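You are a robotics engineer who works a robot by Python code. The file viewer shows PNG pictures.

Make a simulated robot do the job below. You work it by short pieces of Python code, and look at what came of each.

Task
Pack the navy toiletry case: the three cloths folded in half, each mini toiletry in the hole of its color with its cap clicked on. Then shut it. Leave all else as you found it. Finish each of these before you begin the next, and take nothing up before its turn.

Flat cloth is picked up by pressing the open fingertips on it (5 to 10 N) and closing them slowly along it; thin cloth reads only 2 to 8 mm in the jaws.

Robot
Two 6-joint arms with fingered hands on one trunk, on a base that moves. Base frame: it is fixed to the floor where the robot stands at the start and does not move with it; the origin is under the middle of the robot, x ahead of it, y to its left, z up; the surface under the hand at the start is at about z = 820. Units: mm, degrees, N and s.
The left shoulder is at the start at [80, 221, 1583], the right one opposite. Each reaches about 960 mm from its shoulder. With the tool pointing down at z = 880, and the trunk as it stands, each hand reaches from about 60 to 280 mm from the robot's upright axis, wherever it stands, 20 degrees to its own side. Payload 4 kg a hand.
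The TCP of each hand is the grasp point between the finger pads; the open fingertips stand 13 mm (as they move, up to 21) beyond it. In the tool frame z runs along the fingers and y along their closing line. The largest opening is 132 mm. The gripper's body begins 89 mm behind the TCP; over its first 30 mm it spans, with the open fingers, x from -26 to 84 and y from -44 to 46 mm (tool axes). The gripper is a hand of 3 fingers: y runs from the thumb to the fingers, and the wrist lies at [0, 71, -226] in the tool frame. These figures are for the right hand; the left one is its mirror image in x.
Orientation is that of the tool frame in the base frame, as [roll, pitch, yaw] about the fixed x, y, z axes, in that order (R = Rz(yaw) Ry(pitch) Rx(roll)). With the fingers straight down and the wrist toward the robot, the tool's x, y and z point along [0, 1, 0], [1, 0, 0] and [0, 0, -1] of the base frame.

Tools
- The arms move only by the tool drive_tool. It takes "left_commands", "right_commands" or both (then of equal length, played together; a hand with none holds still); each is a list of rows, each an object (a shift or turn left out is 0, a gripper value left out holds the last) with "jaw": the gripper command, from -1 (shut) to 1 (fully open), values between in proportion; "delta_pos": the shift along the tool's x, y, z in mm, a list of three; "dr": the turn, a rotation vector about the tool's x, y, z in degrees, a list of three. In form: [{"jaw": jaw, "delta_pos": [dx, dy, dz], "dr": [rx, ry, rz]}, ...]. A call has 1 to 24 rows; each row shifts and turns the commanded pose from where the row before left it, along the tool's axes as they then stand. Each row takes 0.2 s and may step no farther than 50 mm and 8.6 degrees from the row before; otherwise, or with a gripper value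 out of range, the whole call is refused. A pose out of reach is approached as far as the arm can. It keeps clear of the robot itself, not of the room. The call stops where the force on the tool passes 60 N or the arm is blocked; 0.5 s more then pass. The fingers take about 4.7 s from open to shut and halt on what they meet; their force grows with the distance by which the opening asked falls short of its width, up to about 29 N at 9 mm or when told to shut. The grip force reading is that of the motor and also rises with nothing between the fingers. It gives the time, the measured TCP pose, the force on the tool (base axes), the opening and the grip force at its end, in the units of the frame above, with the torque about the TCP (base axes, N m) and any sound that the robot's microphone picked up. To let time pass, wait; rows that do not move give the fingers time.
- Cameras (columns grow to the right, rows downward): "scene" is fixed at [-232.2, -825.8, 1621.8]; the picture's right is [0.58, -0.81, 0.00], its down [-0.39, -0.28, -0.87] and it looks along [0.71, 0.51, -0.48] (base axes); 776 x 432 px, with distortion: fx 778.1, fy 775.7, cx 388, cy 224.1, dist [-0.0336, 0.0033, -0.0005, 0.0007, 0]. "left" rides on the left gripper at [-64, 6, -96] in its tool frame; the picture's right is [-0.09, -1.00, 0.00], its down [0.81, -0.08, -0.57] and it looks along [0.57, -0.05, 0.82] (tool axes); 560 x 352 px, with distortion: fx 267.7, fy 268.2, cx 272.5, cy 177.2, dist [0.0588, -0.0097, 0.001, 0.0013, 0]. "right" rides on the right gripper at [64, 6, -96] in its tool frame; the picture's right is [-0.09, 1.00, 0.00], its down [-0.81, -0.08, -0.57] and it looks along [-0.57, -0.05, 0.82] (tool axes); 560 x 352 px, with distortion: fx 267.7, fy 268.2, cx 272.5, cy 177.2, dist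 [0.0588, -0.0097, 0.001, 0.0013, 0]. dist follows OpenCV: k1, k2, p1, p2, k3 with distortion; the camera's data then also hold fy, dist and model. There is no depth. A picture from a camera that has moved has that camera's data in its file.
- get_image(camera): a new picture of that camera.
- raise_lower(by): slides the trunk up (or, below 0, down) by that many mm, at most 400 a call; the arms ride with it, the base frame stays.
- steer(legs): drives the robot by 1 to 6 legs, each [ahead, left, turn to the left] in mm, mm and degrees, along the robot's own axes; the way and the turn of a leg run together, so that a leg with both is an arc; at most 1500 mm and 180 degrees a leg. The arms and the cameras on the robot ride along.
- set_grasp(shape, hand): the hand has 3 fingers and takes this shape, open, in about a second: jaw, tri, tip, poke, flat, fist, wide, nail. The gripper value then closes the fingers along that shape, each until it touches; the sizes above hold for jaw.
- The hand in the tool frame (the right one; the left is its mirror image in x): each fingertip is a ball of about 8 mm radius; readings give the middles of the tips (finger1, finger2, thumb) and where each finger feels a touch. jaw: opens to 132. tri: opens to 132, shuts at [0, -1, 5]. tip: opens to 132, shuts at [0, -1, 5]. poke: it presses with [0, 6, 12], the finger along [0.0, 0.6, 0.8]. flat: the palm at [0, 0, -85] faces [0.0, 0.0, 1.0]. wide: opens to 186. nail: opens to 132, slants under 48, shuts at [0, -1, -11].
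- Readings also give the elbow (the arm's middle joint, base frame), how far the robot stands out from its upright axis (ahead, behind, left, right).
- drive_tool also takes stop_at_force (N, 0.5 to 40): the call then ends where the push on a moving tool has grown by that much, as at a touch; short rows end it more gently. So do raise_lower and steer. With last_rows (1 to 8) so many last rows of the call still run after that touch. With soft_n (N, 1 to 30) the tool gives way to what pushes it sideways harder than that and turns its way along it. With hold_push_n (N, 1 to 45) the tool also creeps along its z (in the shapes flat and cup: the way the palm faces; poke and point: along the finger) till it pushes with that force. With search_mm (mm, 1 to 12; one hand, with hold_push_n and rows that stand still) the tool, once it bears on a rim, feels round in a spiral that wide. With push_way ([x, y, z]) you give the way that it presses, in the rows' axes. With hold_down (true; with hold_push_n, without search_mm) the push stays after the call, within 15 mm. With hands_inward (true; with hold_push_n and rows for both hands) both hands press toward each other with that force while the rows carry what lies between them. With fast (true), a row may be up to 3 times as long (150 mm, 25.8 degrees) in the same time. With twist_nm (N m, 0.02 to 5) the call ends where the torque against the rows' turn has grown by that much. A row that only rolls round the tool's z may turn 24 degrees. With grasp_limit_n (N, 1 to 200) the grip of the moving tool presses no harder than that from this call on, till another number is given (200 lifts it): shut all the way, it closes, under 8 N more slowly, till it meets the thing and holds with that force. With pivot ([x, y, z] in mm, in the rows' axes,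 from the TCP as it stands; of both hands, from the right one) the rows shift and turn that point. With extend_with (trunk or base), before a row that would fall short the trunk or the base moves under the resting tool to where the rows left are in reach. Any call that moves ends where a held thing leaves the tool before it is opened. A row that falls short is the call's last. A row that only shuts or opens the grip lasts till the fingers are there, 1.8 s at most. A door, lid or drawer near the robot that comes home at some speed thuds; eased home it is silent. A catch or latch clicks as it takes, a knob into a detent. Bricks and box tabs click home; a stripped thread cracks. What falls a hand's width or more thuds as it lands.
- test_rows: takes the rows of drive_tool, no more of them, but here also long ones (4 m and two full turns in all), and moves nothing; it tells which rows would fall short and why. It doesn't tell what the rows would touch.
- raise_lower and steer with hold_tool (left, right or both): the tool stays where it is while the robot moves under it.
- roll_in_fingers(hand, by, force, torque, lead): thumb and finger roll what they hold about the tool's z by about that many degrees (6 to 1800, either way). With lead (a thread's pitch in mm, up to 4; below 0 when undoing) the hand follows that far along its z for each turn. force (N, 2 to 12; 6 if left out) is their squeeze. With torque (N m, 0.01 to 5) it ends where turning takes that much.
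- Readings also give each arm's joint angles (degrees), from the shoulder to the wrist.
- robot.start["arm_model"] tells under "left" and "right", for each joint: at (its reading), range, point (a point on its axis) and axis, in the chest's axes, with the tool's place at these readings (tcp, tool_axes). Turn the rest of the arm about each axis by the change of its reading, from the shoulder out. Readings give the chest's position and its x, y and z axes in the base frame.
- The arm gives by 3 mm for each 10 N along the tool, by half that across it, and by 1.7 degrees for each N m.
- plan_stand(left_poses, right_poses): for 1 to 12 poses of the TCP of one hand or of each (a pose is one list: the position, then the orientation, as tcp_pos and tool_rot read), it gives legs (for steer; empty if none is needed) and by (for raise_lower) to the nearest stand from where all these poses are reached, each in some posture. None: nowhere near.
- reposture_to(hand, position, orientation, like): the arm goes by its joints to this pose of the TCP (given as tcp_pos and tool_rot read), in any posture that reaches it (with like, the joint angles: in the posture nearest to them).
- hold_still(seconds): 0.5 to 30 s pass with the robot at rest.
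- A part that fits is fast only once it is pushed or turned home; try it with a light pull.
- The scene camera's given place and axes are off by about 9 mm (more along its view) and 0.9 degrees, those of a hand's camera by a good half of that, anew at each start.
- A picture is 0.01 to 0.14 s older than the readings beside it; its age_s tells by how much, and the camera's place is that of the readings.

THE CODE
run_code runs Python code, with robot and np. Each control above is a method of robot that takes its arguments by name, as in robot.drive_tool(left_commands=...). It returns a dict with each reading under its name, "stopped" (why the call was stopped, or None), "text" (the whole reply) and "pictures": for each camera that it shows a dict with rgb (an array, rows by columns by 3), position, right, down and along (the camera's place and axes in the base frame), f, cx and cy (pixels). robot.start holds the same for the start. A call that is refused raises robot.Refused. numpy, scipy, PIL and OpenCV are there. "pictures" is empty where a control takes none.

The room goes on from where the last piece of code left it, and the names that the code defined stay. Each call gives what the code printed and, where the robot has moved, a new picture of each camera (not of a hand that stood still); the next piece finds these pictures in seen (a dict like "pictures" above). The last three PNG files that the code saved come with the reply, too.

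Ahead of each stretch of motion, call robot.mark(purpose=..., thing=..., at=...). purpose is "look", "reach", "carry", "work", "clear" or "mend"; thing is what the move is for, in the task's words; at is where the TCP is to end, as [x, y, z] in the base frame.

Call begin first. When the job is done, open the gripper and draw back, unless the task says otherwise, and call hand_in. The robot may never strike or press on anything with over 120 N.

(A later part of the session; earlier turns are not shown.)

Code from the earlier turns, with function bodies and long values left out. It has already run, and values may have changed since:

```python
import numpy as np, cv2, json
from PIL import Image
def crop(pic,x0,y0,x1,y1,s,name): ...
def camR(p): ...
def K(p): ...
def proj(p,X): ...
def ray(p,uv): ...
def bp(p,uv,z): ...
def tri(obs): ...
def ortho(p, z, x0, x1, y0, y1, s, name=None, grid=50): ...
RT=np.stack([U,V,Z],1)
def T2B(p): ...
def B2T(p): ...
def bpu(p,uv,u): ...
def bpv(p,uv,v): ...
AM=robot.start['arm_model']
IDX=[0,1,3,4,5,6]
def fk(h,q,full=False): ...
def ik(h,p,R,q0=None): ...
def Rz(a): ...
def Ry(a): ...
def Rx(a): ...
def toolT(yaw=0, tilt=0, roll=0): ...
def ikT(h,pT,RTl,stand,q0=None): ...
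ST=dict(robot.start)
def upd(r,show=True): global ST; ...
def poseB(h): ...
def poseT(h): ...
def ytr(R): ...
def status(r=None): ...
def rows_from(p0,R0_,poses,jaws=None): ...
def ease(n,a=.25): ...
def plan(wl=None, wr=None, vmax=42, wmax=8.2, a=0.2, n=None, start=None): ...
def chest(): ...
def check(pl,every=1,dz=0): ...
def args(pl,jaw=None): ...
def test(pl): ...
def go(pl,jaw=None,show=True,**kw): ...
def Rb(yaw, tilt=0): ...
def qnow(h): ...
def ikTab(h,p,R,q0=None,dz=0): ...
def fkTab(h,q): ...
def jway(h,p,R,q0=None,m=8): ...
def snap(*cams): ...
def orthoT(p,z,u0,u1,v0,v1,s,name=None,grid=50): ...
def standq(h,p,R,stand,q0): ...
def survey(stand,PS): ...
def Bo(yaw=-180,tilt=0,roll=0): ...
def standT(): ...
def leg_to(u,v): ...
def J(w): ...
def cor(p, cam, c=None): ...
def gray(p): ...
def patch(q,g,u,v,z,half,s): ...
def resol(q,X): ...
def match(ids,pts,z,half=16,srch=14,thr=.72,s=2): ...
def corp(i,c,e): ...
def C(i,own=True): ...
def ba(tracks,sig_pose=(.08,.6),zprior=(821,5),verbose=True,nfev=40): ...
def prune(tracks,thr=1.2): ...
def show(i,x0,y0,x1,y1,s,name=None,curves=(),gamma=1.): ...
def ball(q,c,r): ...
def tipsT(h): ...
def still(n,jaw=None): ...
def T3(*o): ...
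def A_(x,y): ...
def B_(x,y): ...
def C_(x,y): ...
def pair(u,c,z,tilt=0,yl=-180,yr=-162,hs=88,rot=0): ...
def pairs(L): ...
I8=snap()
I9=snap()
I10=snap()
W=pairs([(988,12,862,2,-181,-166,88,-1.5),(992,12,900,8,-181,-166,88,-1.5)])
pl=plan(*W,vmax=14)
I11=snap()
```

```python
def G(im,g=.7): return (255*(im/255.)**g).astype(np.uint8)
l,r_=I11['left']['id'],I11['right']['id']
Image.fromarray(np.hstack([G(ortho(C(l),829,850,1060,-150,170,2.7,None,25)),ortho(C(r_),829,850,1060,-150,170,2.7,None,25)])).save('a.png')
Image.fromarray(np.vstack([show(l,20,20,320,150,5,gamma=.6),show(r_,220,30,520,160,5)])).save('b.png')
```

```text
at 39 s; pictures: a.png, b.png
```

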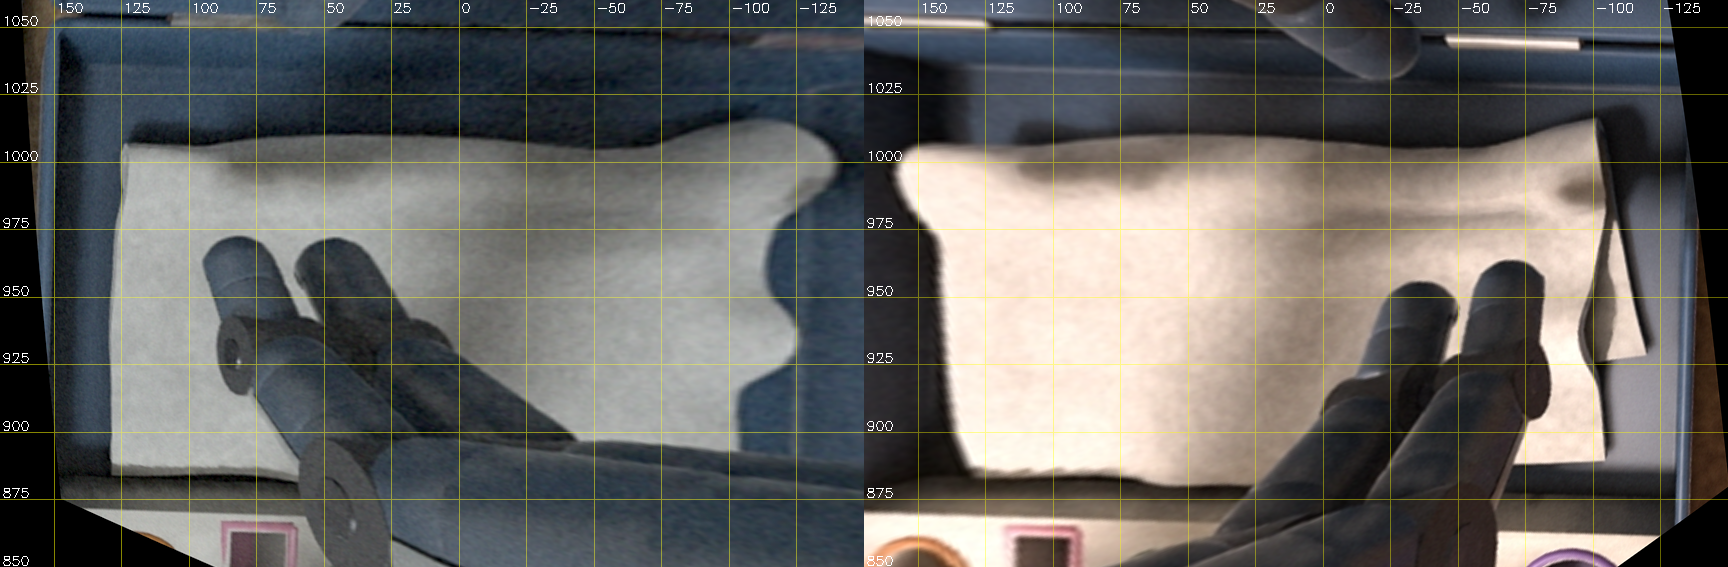

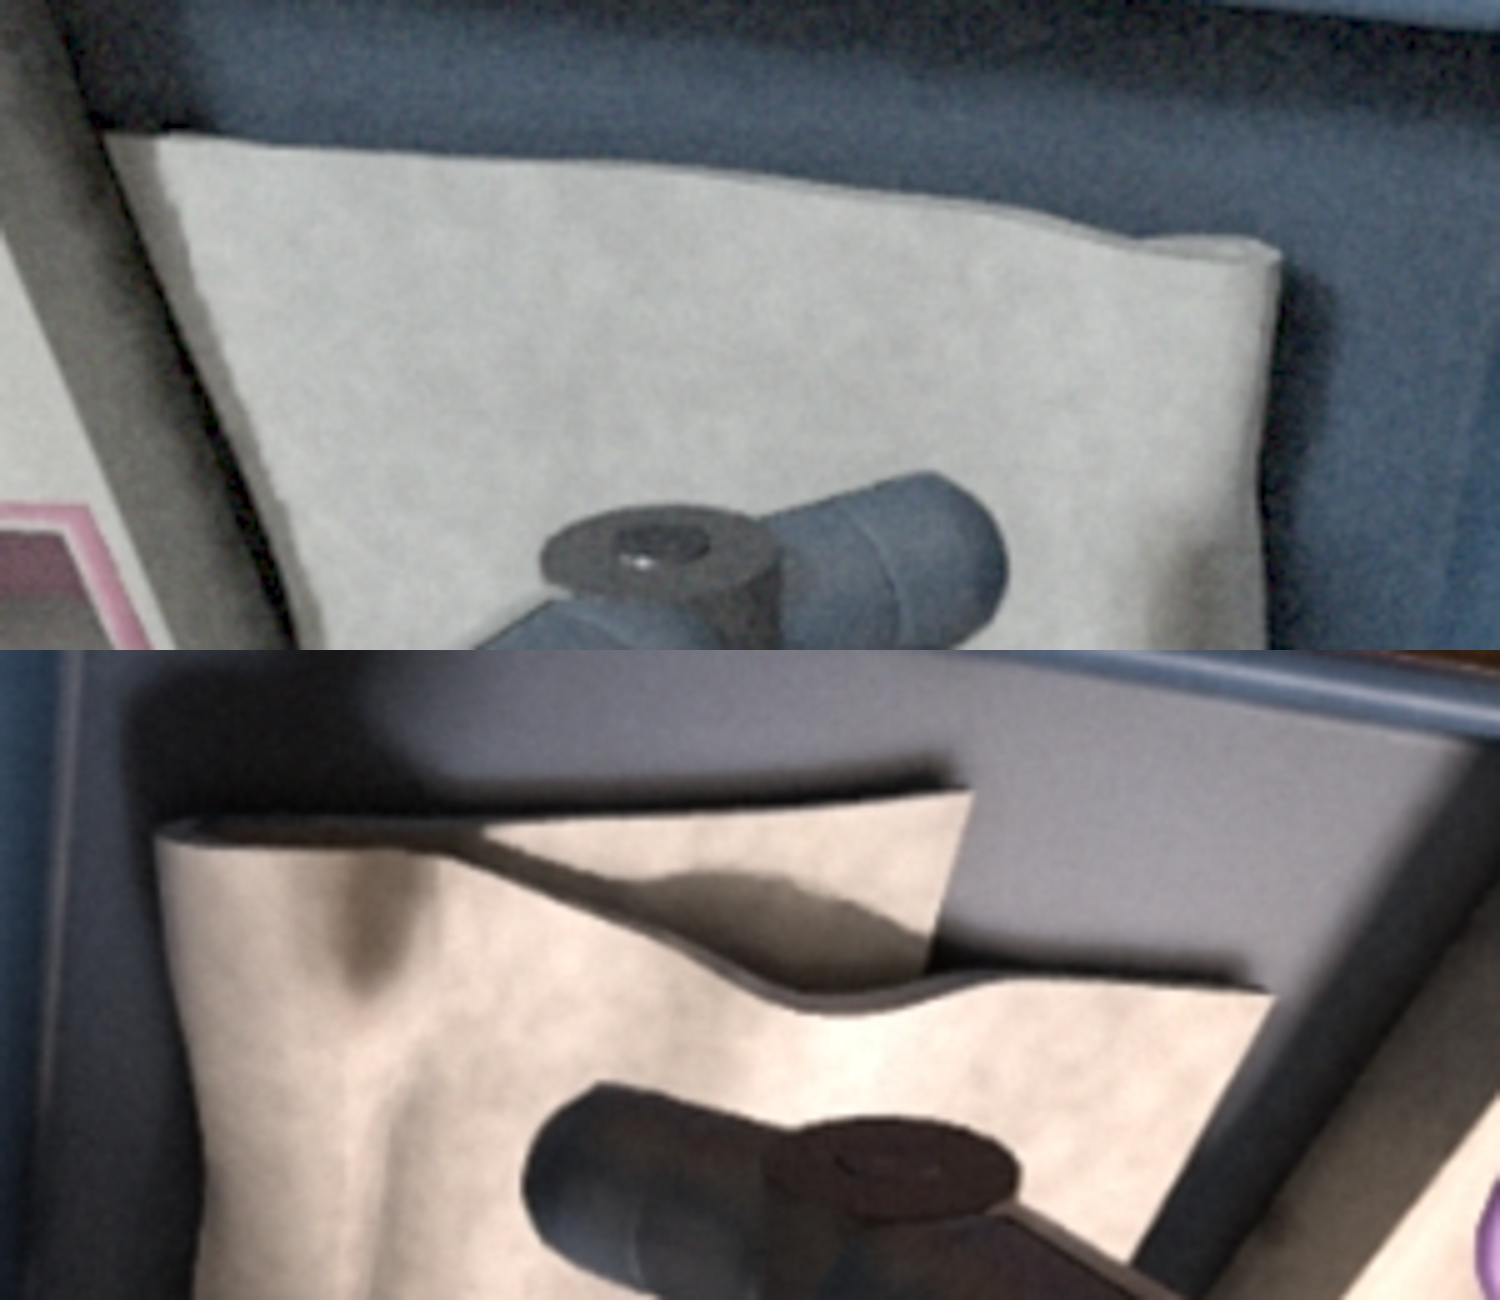

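```python
robot.mark(purpose="mend",thing="white cloth",at=list(T2B([996,-86,842])))
pl=plan([([972,92,868],Bo(-181,8)),([970,92,848],Bo(-181,8))],[([970,-80,868],Bo(-172,8)),([968,-80,848],Bo(-174,8))],vmax=9)
check(pl,10)
r=go(pl,J(4))
r=upd(robot.drive_tool(left_commands=still(7),right_commands=still(7),hold_push_n=4))
I12=snap('left','right')
```

```text
left 8 rows
   0 [992.8  98.9 896.6] [   3.7   23.1   93.   -12.4  -69.9 -165.2] err 0.0 elbow [582. 193. 994.] wrist [ 892.  100. 1111.]
   7 [970.  92. 848.] [   2.1   17.9   92.3  -14.4  -64.3 -162.1] err 0.0 elbow [551. 198. 979.] wrist [ 869.   93. 1062.]
right 8 rows
   0 [986.8 -76.8 896.1] [-27.2  45.6  54.2   4.5 -52.1 171.6] err 0.0 elbow [ 546. -134. 1089.] wrist [ 887.  -93. 1110.]
   1 [981.2 -78.  890.4] [-27.1  44.2  55.8   4.5 -52.2 172. ] err 3.0 elbow [ 540. -135. 1082.] wrist [ 882.  -95. 1104.]
   2 [976.3 -79.  883.8] [-26.8  43.   56.8   4.9 -52.  172. ] err 7.1 elbow [ 535. -137. 1076.] wrist [ 877.  -98. 1097.]
   3 [972.6 -79.7 876.7] [-26.6  42.1  57.2   5.2 -51.4 172. ] err 11.1 elbow [ 532. -138. 1072.] wrist [ 873. -101. 1090.]
   4 [970.2 -80.  869.2] [-26.4  41.5  57.    5.7 -50.5 172. ] err 15.0 elbow [ 529. -140. 1069.] wrist [ 871. -104. 1082.]
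   5 [968.9 -80.  861. ] [-26.3  41.2  56.1   6.  -49.3 172. ] err 17.7 elbow [ 528. -140. 1068.] wrist [ 870. -105. 1073.]
   6 [968.1 -80.  852.4] [-26.1  41.   55.    6.3 -47.9 172. ] err 20.0 elbow [ 527. -141. 1067.] wrist [ 869. -107. 1064.]
   7 [968. -80. 848.] [-26.1  41.   54.2   6.5 -47.2 172. ] err 21.1 elbow [ 527. -141. 1067.] wrist [ 869. -107. 1060.]
t 40.4 stopped: None
  left T [979.7  93.8 884.2] ytr [178.8  -7.7  -0.1] F [-0.1 -0.2  0.2] w 14.5 g 0.2 q [   2.9   20.4   95.3  -12.9  -69.5 -164.4]
  right T [981.8 -79.1 890.8] ytr [-167.    -7.7    2. ] F [-0.2  0.6 -0.5] w 18.2 g 0.1 q [-27.5  43.8  57.    3.6 -53.  172.5]
t 42.3 stopped: None
  left T [981.5  93.9 873. ] ytr [178.9  -7.7  -0.1] F [ 0.3 -0.7  0.3] w 4.0 g 0.1 q [   3.    20.1   93.8  -13.   -67.8 -164. ]
  right T [983.2 -78.9 877.9] ytr [-166.9   -7.7    2. ] F [-0.7  0.8 -0.4] w 5.6 g 0.1 q [-27.5  44.   54.6   3.7 -50.8 172.3]
at 42 s; pictures: scene, right, left
```

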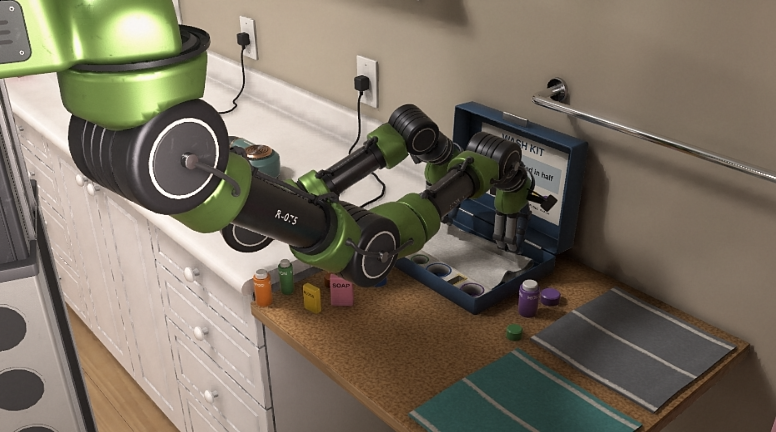

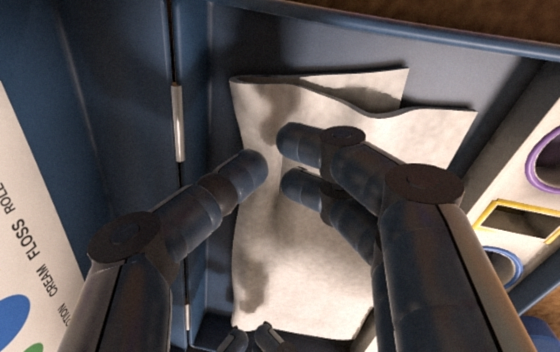

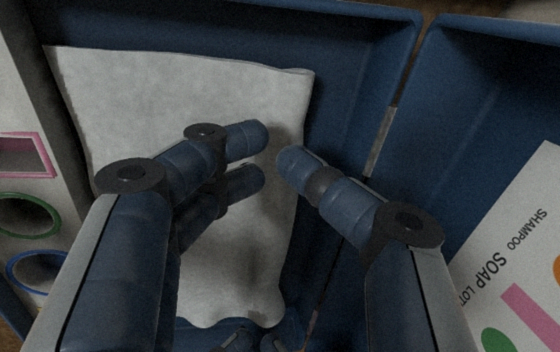

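```python
RNG={h:np.array([AM[h]['range'][i] for i in IDX]) for h in('left','right')}
def feasible(pl,dz=0):
    c,Rc=chest();c=c+[0,0,dz];ok=True
    for h,o in pl.items():
        q=qnow(h);worst=0;mg=np.full(6,999.);jump=0;el=[]
        for p,R in o['poses']:
            q2,e=ik(h,Rc.T@(RT@p-c),Rc.T@RT@R,q);jump=max(jump,np.abs(q2-q).max());q=q2;worst=max(worst,e)
            mg=np.minimum(mg,np.minimum(q-RNG[h][:,0],RNG[h][:,1]-q));el.append(B2T(Rc@fk(h,q,True)[2][2]+c))
        el=np.array(el);k=el[:,2].argmin()
        print(' ',h,len(o['poses']),'rows, err %.1f'%worst,'margins',mg.round(),'step %.0f'%jump,'low elbow',el[k].round(),'end q',q.round())
        ok&=worst<1.
    return ok
def go(pl,jaw=None,show=True,force=False,**kw):
    assert feasible(pl) or force,'not feasible'
    A=args(pl,jaw);n=len(next(iter(A.values())))
    assert n<=24,n
    r=upd(robot.drive_tool(**A,**kw),show)
    for h,o in pl.items():
        e=poseT(h)[0]-o['poses'][-1][0]
        if np.linalg.norm(e)>2.5: print('  !!',h,'off target by',e)
    return r
pl=plan([([972,92,858],Bo(-181,7)),([970,92,846],Bo(-181,7))],[([971,-80,860],Bo(-164,7)),([968,-80,846],Bo(-163,7))],vmax=10)
r=go(pl)
r=upd(robot.drive_tool(left_commands=still(6),right_commands=still(6),hold_push_n=4))
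I12=snap('left','right')
```

```text
left 4 rows, err 0.0 margins [104.  84.  54. 150.  48.   9.] step 1 low elbow [554. 197. 980.] end q [   2.   18.   91.  -14.  -65. -162.]
  right 4 rows, err 0.0 margins [ 80.  80.  51. 155.  65.   2.] step 2 low elbow [ 531. -138. 1072.] end q [-27.  42.  53.   9. -49. 166.]
t 43.7 stopped: None
  left T [969.9  92.1 846.5] ytr [178.7  -7.2  -0.4] F [ 0.8 -0.5  0.8] w 3.6 g 0.1 q [   2.4   17.8   92.7  -14.   -65.1 -162.6]
  right T [968.3 -80.3 846.7] ytr [-163.2   -7.     1.9] F [ 0.7 -0.1  0.8] w 5.6 g 0.1 q [-26.9  41.3  54.5   8.  -49.1 166.4]
t 45.6 stopped: None
  left T [970.5  92.  844.8] ytr [178.8  -7.2  -0.4] F [ 0.1 -0.5  3.2] w 6.9 g 3.7 q [   2.4   17.9   92.2  -13.9  -64.8 -162.6]
  right T [968.2 -80.3 845.4] ytr [-163.2   -7.     1.9] F [ 0.4 -0.4  3.3] w 4.6 g 0.0 q [-26.9  41.3  54.    8.1 -48.7 166.3]
at 46 s; pictures: scene, right, left
```

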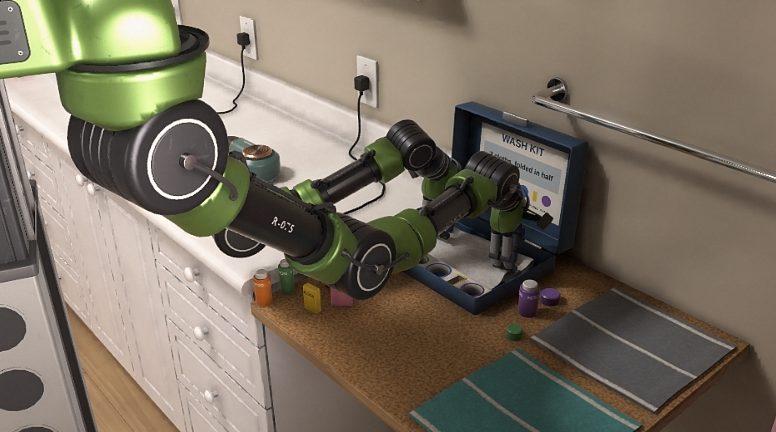

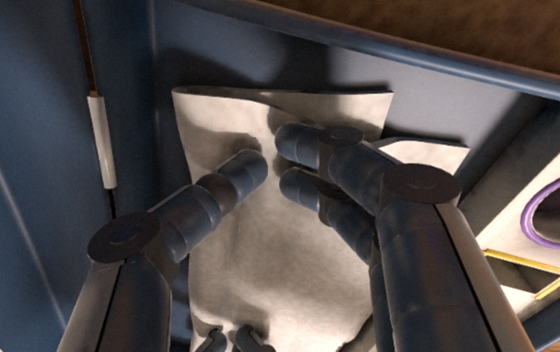

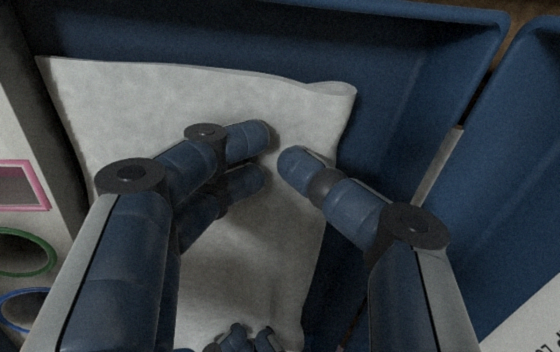

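```python
def shift(h,d,yaw=0):
    p,R=poseT(h);return [(p+np.array(d,float),Rz(yaw)@R)]
pl=plan(shift('left',[3,-3,0],3.5),shift('right',[15,-3,0],3.5),vmax=4)
r=go(pl,hold_push_n=3)
I13=snap('left','right')
Image.fromarray(np.vstack([np.hstack([G(ortho(C(I['left']['id']),829,860,1050,40,170,3.5,None,25)),ortho(C(I['right']['id']),827,860,1050,-150,-20,3.5,None,25)]) for I in(I12,I13)])).save('a.png')
```

```text
left 4 rows, err 0.0 margins [105.  85.  56. 146.  50.  11.] step 1 low elbow [555. 196. 981.] end q [   1.   19.   90.  -18.  -65. -158.]
  right 4 rows, err 0.0 margins [ 81.  78.  43. 151.  67.   8.] step 3 low elbow [ 534. -139. 1076.] end q [-26.  46.  45.  13. -46. 159.]
t 46.8 stopped: stopped in row 4 (left hand): the held thing left the tool; the commanded pose is now the measured one
  left T [972.4  90.2 845. ] ytr [-179.5   -7.1   -0.3] F [1.5 0.6 2.1] w 4.0 g 0.1 q [   2.    18.4   91.7  -15.4  -65.2 -160.5]
  right T [974.2 -81.3 845.9] ytr [-161.8   -6.8    1.8] F [ 0.5 -0.9  2.1] w 5.0 g 0.0 q [-26.5  42.8  51.6   9.9 -48.3 163.9]
  !! right off target by [-9.   2.   0.5]
at 47 s; pictures: scene, right, a.png
```

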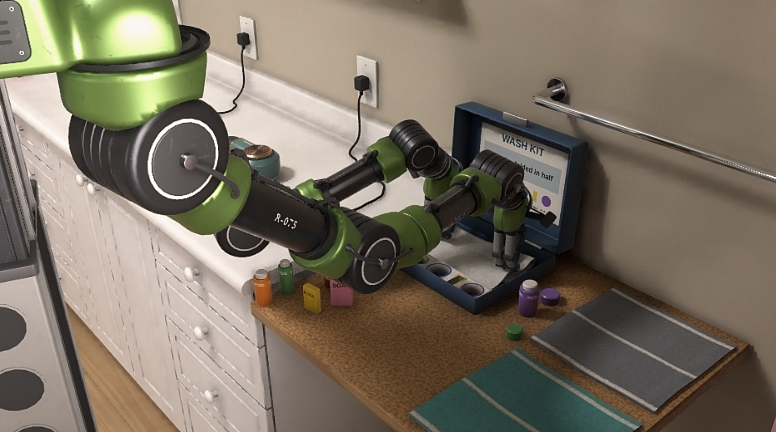

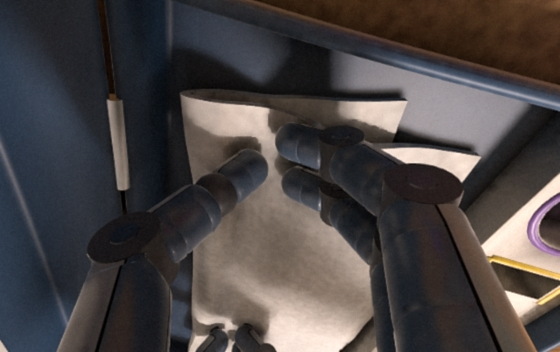

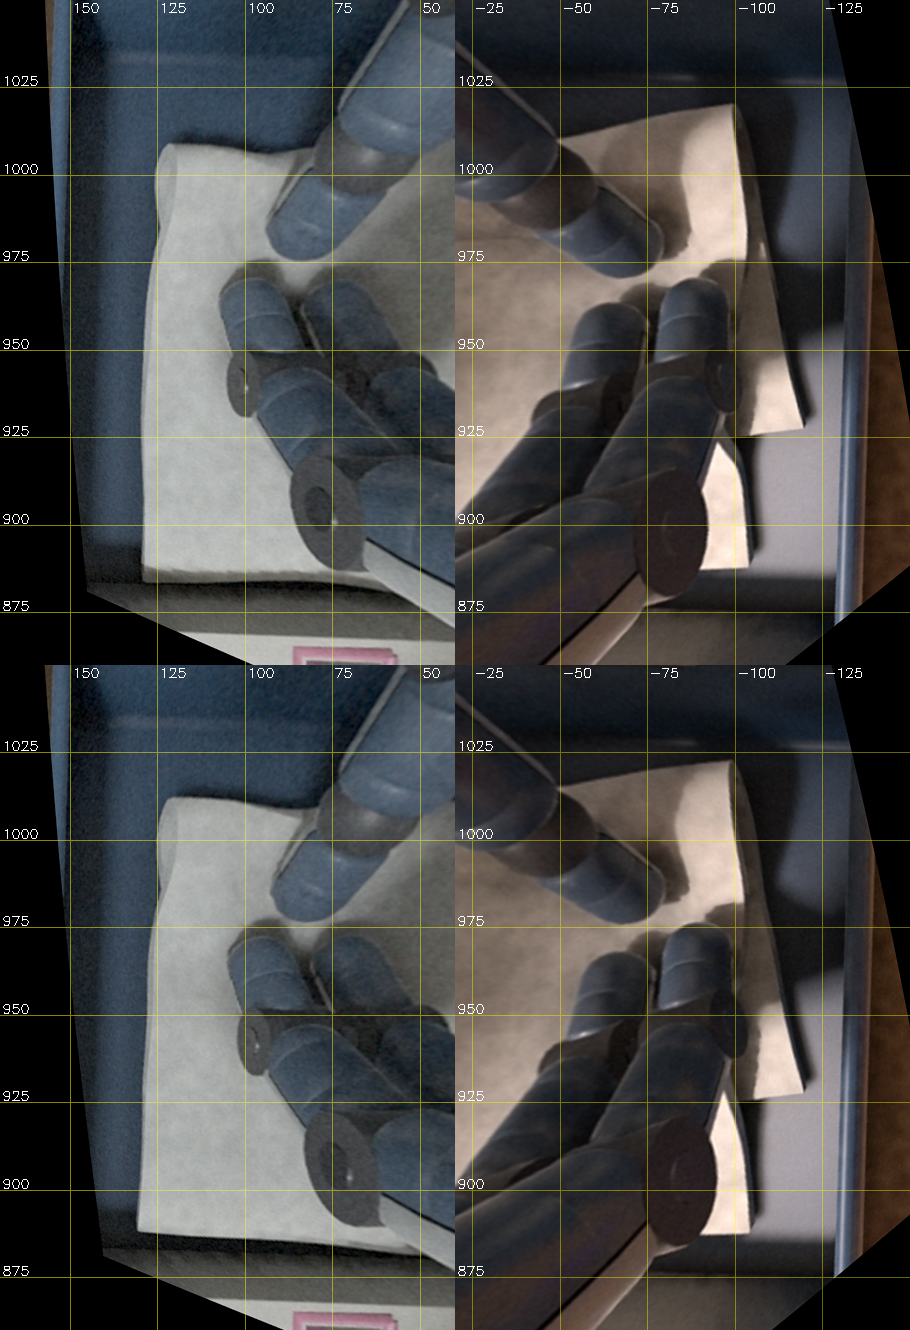

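```python
pl=plan(None,shift('right',[25,-4,0],6),vmax=4)
r=go(pl,hold_push_n=3)
I14=snap('left','right')
Image.fromarray(np.hstack([G(ortho(C(I14['left']['id']),829,860,1050,40,170,4,None,25)),ortho(C(I14['right']['id']),827,860,1050,-150,-20,4,None,25)])).save('a.png')
```

```text
right 7 rows, err 0.0 margins [ 81.  72.  33. 145.  68.  10.] step 3 low elbow [ 540. -140. 1082.] end q [-25.  52.  35.  19. -42. 151.]
t 48.9 stopped: None
  left T [971.3  90.2 845.5] ytr [-179.6   -7.    -0.3] F [-1.2 -0.1  3.1] w 3.0 g 0.1 q [   2.    18.3   91.8  -15.3  -65.4 -160.6]
  right T [998.1 -84.2 846.7] ytr [-156.    -7.     1.6] F [-1.6  0.   0.5] w 4.6 g 0.1 q [-25.1  50.   38.2  18.7 -44.  151.9]
at 49 s; pictures: scene, right, a.png
```

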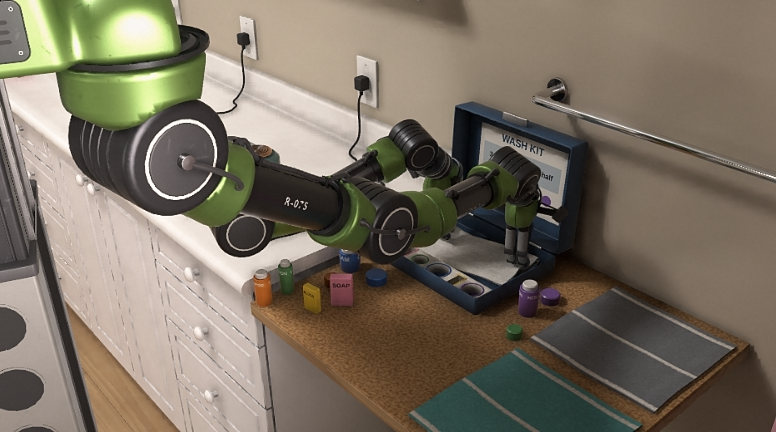

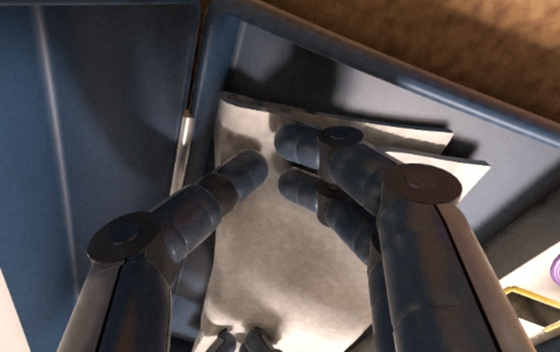

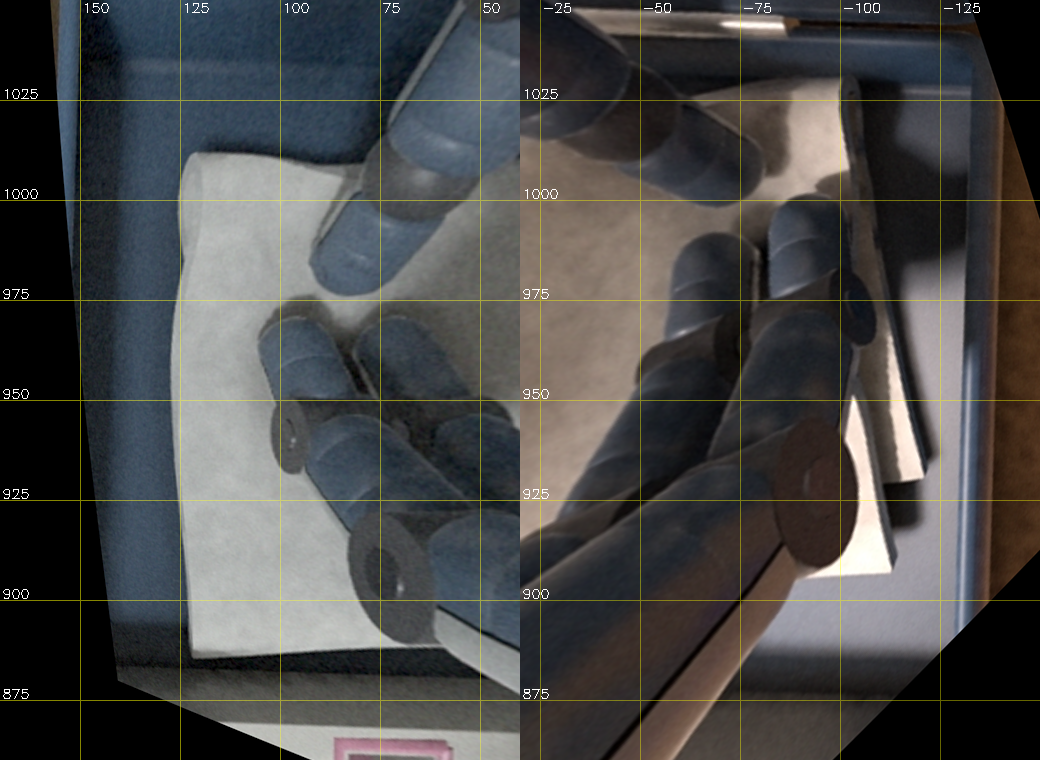

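```python
p,R=poseT('right')
pl=plan(None,[(p+[9,-1.5,.3],Ry(-7)@Rz(1.5)@R)],vmax=3,wmax=2.5)
r=go(pl,hold_push_n=3)
robot.mark(purpose="clear",thing="white cloth",at=list(T2B([950,80,930])))
pl=plan([([970,90,875],Bo(-180,7)),([945,80,935],Bo(-180,6))],[([1003,-86,877],Bo(-157,13)),([955,-95,935],Bo(-160,8))],vmax=24)
r=go(pl)
I15=snap()
l,r_=I15['left']['id'],I15['right']['id']
Image.fromarray(np.hstack([G(ortho(C(l),829,850,1060,-150,170,2.7,None,25)),ortho(C(r_),829,850,1060,-150,170,2.7,None,25)])).save('a.png')
```

```text
right 4 rows, err 0.0 margins [ 82.  74.  35. 141.  73.  22.] step 2 low elbow [ 550. -147. 1095.] end q [-25.  47.  42.  23. -39. 146.]
t 50.4 stopped: None
  left T [970.8  90.2 845.1] ytr [-179.5   -7.    -0.3] F [-1.1 -0.2  2.3] w 4.0 g 0.0 q [   2.    18.3   91.7  -15.3  -65.3 -160.5]
  right T [1006.8  -85.7  846.5] ytr [-153.9  -13.1    4.9] F [-3.9  1.3  2.8] w 4.6 g 0.0 q [-24.9  45.7  44.1  21.5 -39.6 146.9]
  left 5 rows, err 0.0 margins [105.  85.  44. 149.  34.   9.] step 4 low elbow [559. 194. 983.] end q [   0.   21.  103.  -15.  -81. -163.]
  right 5 rows, err 0.0 margins [ 82.  78.  44. 146.  51.   9.] step 7 low elbow [ 525. -146. 1066.] end q [-25.  41.  70.  10. -64. 163.]
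t 52.1 stopped: None
  left T [945.4  80.7 932.7] ytr [180.   -6.2  -0.2] F [-0.3 -0.7 -0.6] w 3.3 g 0.1 q [   0.1   20.4  104.5  -14.9  -80.8 -163.3]
  right T [955.8 -96.1 933.5] ytr [-159.5   -7.7    2.8] F [ 0.1  1.2 -0.9] w 4.6 g 0.0 q [-25.2  40.1  71.   10.4 -64.3 162.9]
at 52 s; pictures: scene, right, left, a.png
```

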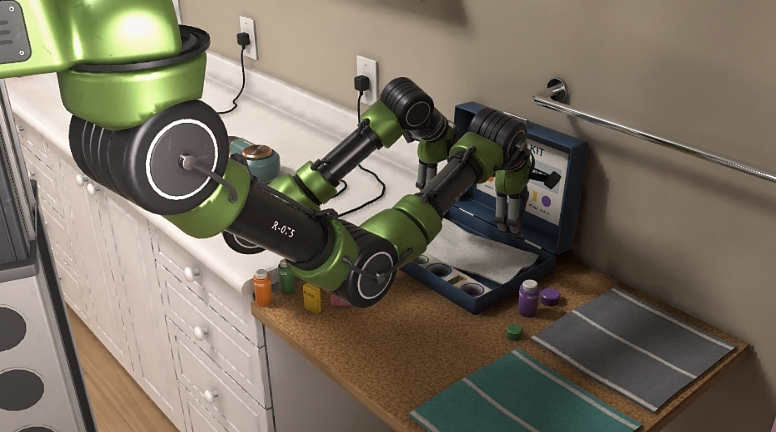

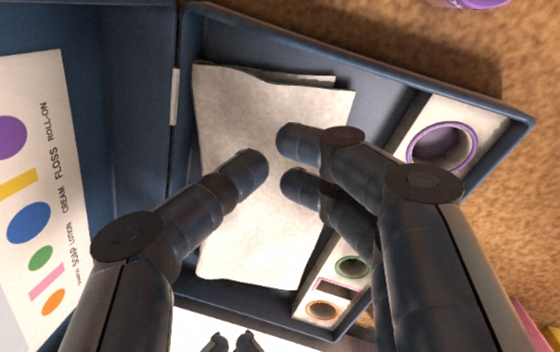

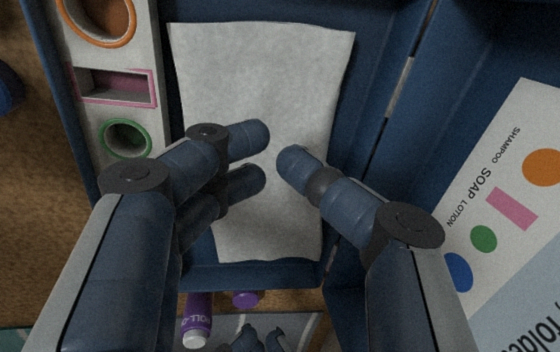

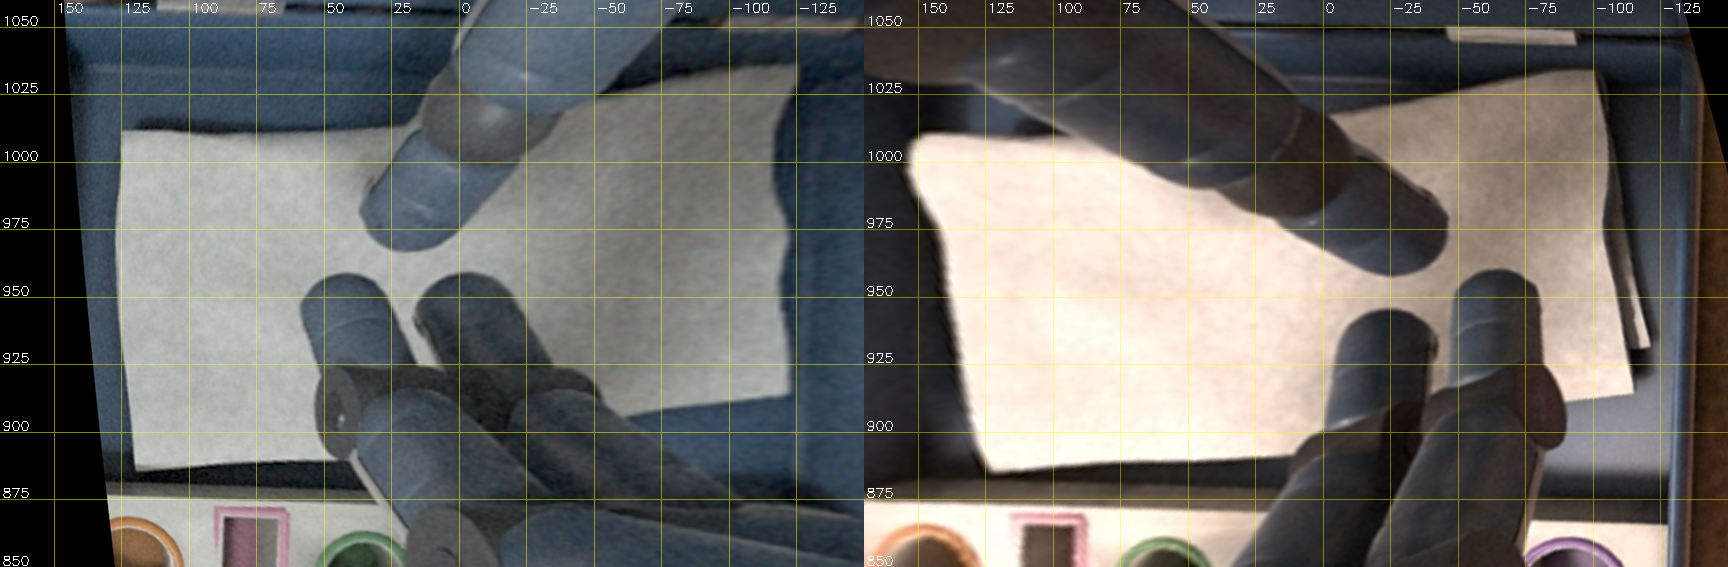

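```python
robot.mark(purpose="reach",thing="teal cloth",at=list(T2B([672,-270,900])))
pl=plan([([810,-70,945],Bo(-180,3)),([672,-268,900],Bo(-180))],[([810,-250,945],Bo(-168,3)),([668,-444,900],Bo(-180))],vmax=42)
r=go(pl,J(52))
I16=snap()
l,r_=I16['left']['id'],I16['right']['id']
Image.fromarray(np.hstack([G(ortho(C(l),825,520,830,-510,-190,2.6,None,25)),ortho(C(r_),825,520,830,-510,-190,2.6,None,25)])).save('a.png')
print(ST['left_fingertips'],ST['right_fingertips'])
```

```text
left 12 rows, err 0.0 margins [ 58.  84.  37. 127.  17.  10.] step 6 low elbow [532. 154. 980.] end q [ -49.   30.   84.  -37.  -96. -121.]
  right 12 rows, err 0.0 margins [ 83.  81.  37. 140.  25.   9.] step 8 low elbow [ 357. -252.  972.] end q [ 18.  15. 108.  24. -90. 148.]
t 56.0 stopped: None
  left T [ 671.5 -268.4  902.1] ytr [-179.8    0.1    0.2] F [-0.1 -0.  -0.5] w 51.8 g 0.1 q [ -48.9   29.6   85.8  -37.2  -97.  -121.2]
  right T [ 666.8 -442.7  899.8] ytr [-179.9    0.1   -0.2] F [ 0.3  0.7 -0.5] w 52.1 g 0.0 q [ 18.   14.3 109.2  23.7 -90.2 148.8]
[[-12.1, 33.9, 5.2], [12.4, 33.9, 4.8], [0.3, -34.8, 4.4]] [[12.2, 33.0, 4.9], [-12.3, 34.3, 5.0], [-0.6, -35.0, 4.9]]
at 56 s; pictures: scene, right, left, a.png
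```

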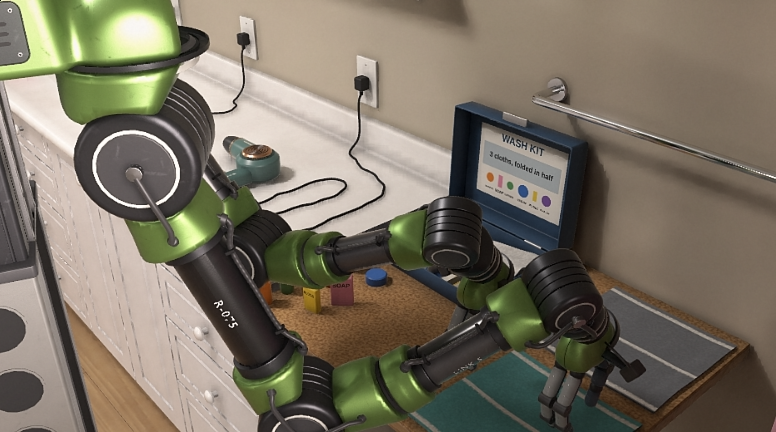

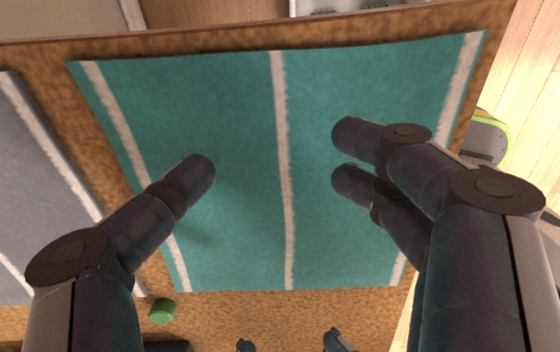

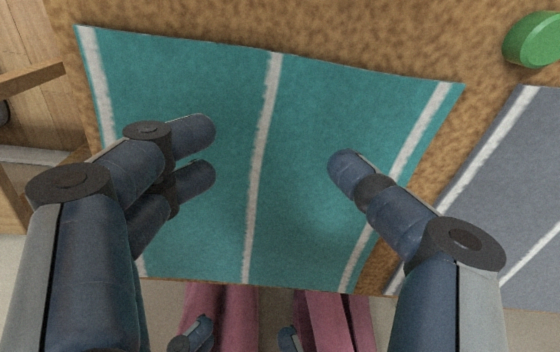

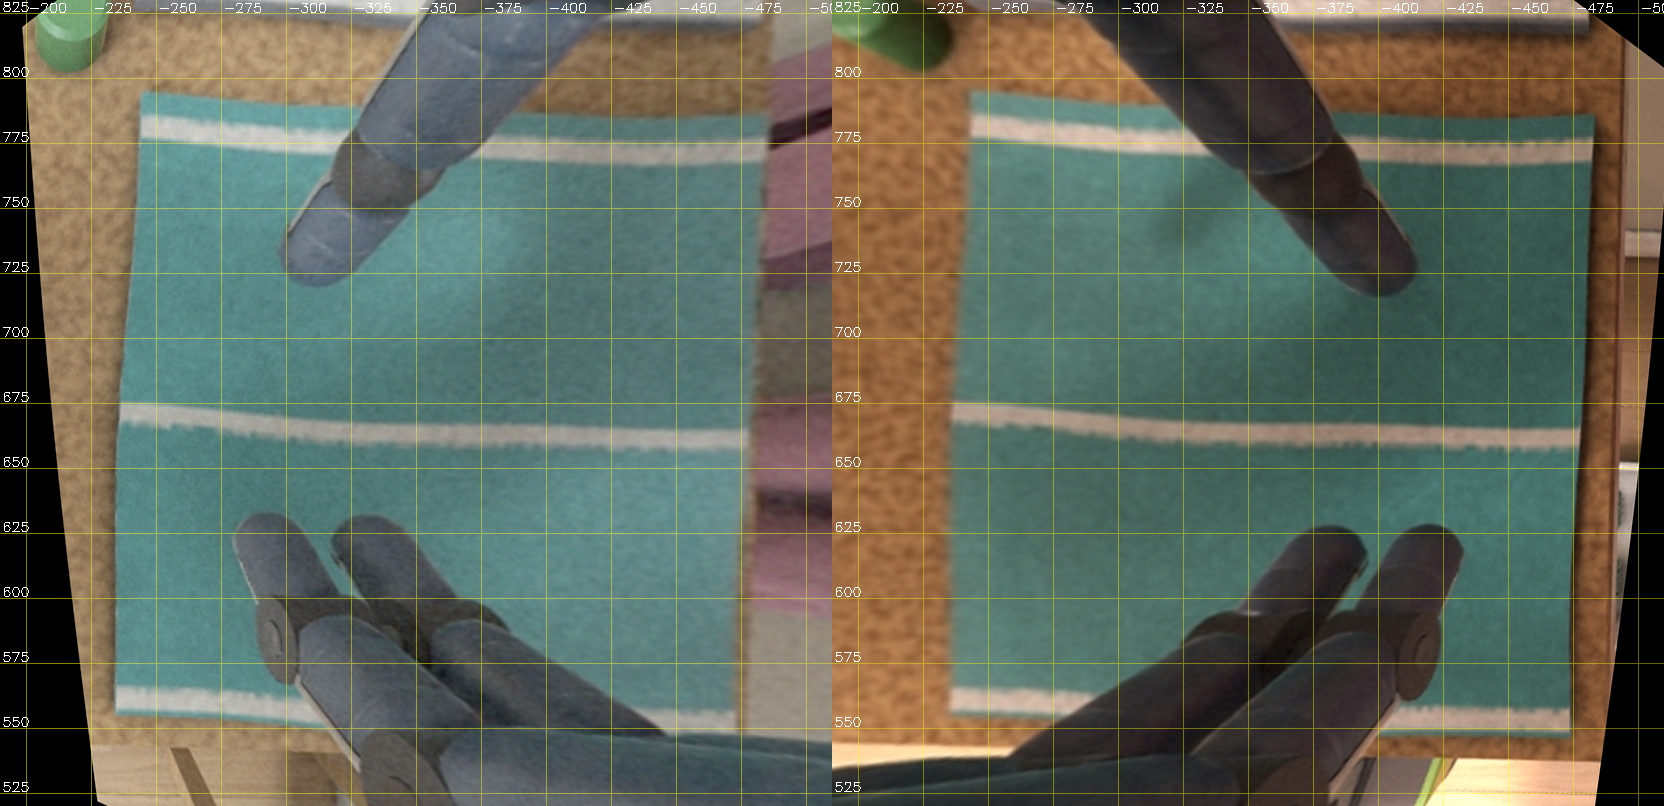

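```python
def wrench(h): return B2T(ST[h+'_ft_force']),B2T(ST[h+'_ft_torque'])
def pinch_cloth(push=8,w0=52):
    z={h:wrench(h) for h in('left','right')}
    upd(robot.drive_tool(left_commands=still(6),right_commands=still(6),hold_push_n=push))
    lev={}
    for h in z:
        F=wrench(h)[0]-z[h][0];M=wrench(h)[1]-z[h][1]
        cu=-(M[1]+.013*F[0])/max(F[2],2)*1000;print(h,'F',F,'centre of pressure u %.0f mm'%cu)
        a=float(np.clip(-cu/35*.6,-.7,.7)) if abs(cu)>15 else 0
        p,R=poseT(h);lev[h]=rows_from(p,R,[(p,Ry(a)@R)])
    js=[J(w) for w in np.arange(w0-9,14,-9)]+[-1,-1]
    return upd(robot.drive_tool(left_commands=lev['left']+still(2)+still(len(js),js),right_commands=lev['right']+still(2)+still(len(js),js),hold_push_n=push))
robot.mark(purpose="reach",thing="teal cloth",at=list(T2B([669.5,-267,837])))
pl=plan([([669.5,-267,844],Bo(-182))],[([662.5,-447,844],Bo(-181))],vmax=20)
r=go(pl)
robot.mark(purpose="work",thing="teal cloth",at=list(T2B([669.5,-267,836])))
r=pinch_cloth()
I17=snap()
```

```text
left 4 rows, err 0.0 margins [ 58.  93.  63. 127.  20.  52.] step 2 low elbow [ 479.   52. 1008.] end q [ -49.   27.   79.  -36.  -89. -118.]
  right 4 rows, err 0.0 margins [ 88.  77.  40. 140.  27.  24.] step 2 low elbow [ 337. -240.  964.] end q [ 19.  11. 103.  24. -81. 145.]
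t 57.3 stopped: None
  left T [ 670.  -266.1  843.7] ytr [177.7   0.3  -0.2] F [-0.7 -0.4 -0.4] w 51.8 g 0.0 q [ -48.9   26.6   80.6  -36.1  -89.3 -118.5]
  right T [ 663.5 -447.1  844.5] ytr [179.   -0.2  -0.1] F [-0.3  1.3  0.1] w 52.1 g 0.0 q [ 18.6  10.7 104.   23.7 -81.8 145.5]
t 58.7 stopped: None
  left T [ 669.7 -266.4  836.3] ytr [177.7   0.2   0. ] F [-0.1 -0.5  8.5] w 52.5 g 0.0 q [ -48.8   26.5   79.3  -36.1  -88.1 -117.6]
  right T [ 663.2 -447.   836.8] ytr [179.   -0.1   0.1] F [-1.4  0.4 10.2] w 52.1 g 0.2 q [ 18.5  10.5 102.8  23.6 -80.4 145. ]
left F [ 0.7 -0.2  8.9] centre of pressure u -12 mm
right F [-1.1 -0.9 10.1] centre of pressure u -22 mm
t 62.9 stopped: None
  left T [ 667.7 -266.6  833.2] ytr [177.6   0.3   0.1] F [-4.9 -1.5  9.1] w 15.8 g 29.1 q [ -48.8   26.4   78.9  -35.9  -87.7 -117.4]
  right T [ 660.9 -447.   833.8] ytr [178.7   0.4   0.2] F [-5.6  1.4  8.5] w 15.8 g 29.1 q [ 18.3  10.4 102.4  22.9 -80.3 145.2]
at 63 s; pictures: scene, right, left
```

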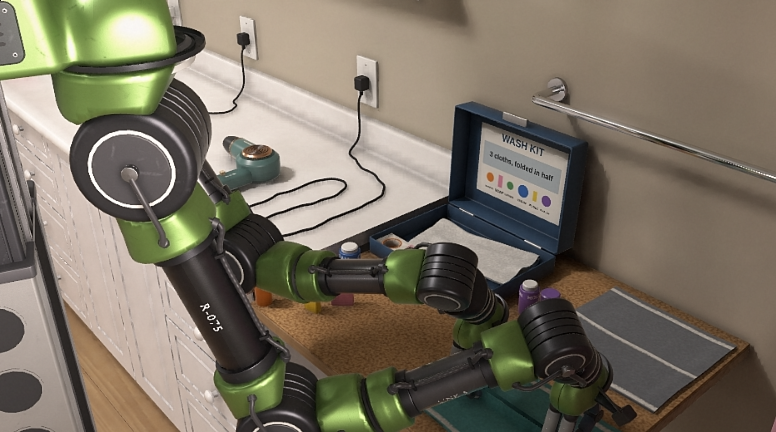

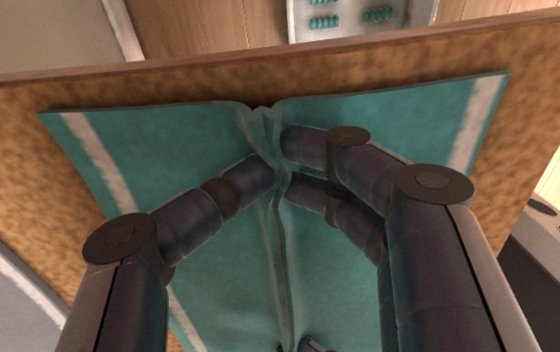

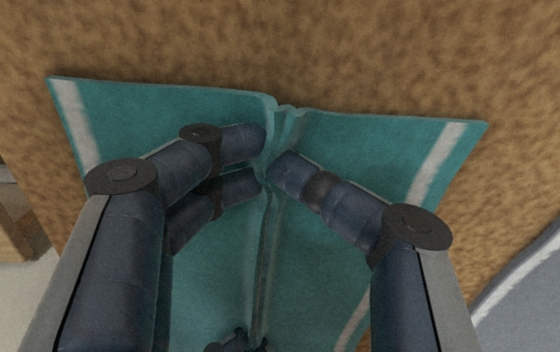

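```python
robot.mark(purpose="carry",thing="teal cloth",at=list(T2B([740,10,950])))
W=pairs([(666,-355,885,0,-182,-181,90,-2.1),(672,-300,952,0,-181,-178,90,-1.5),(705,-150,955,0,-180,-168,90,0),(745,-70,950,2,-180,-163,90,0)])
pl=plan(*W,vmax=30);r=go(pl)
I18=snap()
crop(I18['scene'],300,180,560,400,5,'a.png')
```

```text
left 16 rows, err 0.0 margins [ 58.  72.  18. 127.   9.  20.] step 6 low elbow [463. 194. 957.] end q [ -20.    6.  129.  -26. -100. -152.]
  right 16 rows, err 0.0 margins [ 88.  77.  26. 141.  17.   6.] step 4 low elbow [ 336. -239.  965.] end q [-19.  16. 115.  12. -91. 166.]
t 66.8 stopped: None
  left T [745.7  21.6 947.4] ytr [-179.8   -2.2   -0.2] F [-0.4 -2.3 -0.3] w 12.2 g 29.0 q [ -20.4    5.2  130.1  -26.8  -99.8 -152.2]
  right T [ 747.  -158.9  947.5] ytr [-163.2   -2.     0.5] F [-0.5  2.3 -0.8] w 13.5 g 29.1 q [-19.3  15.2 116.5  11.4 -90.8 166.4]
  !! left off target by [ 0.7  1.6 -2.6]
  !! right off target by [ 2.   1.1 -2.5]
at 67 s; pictures: scene, right, left, a.png
```

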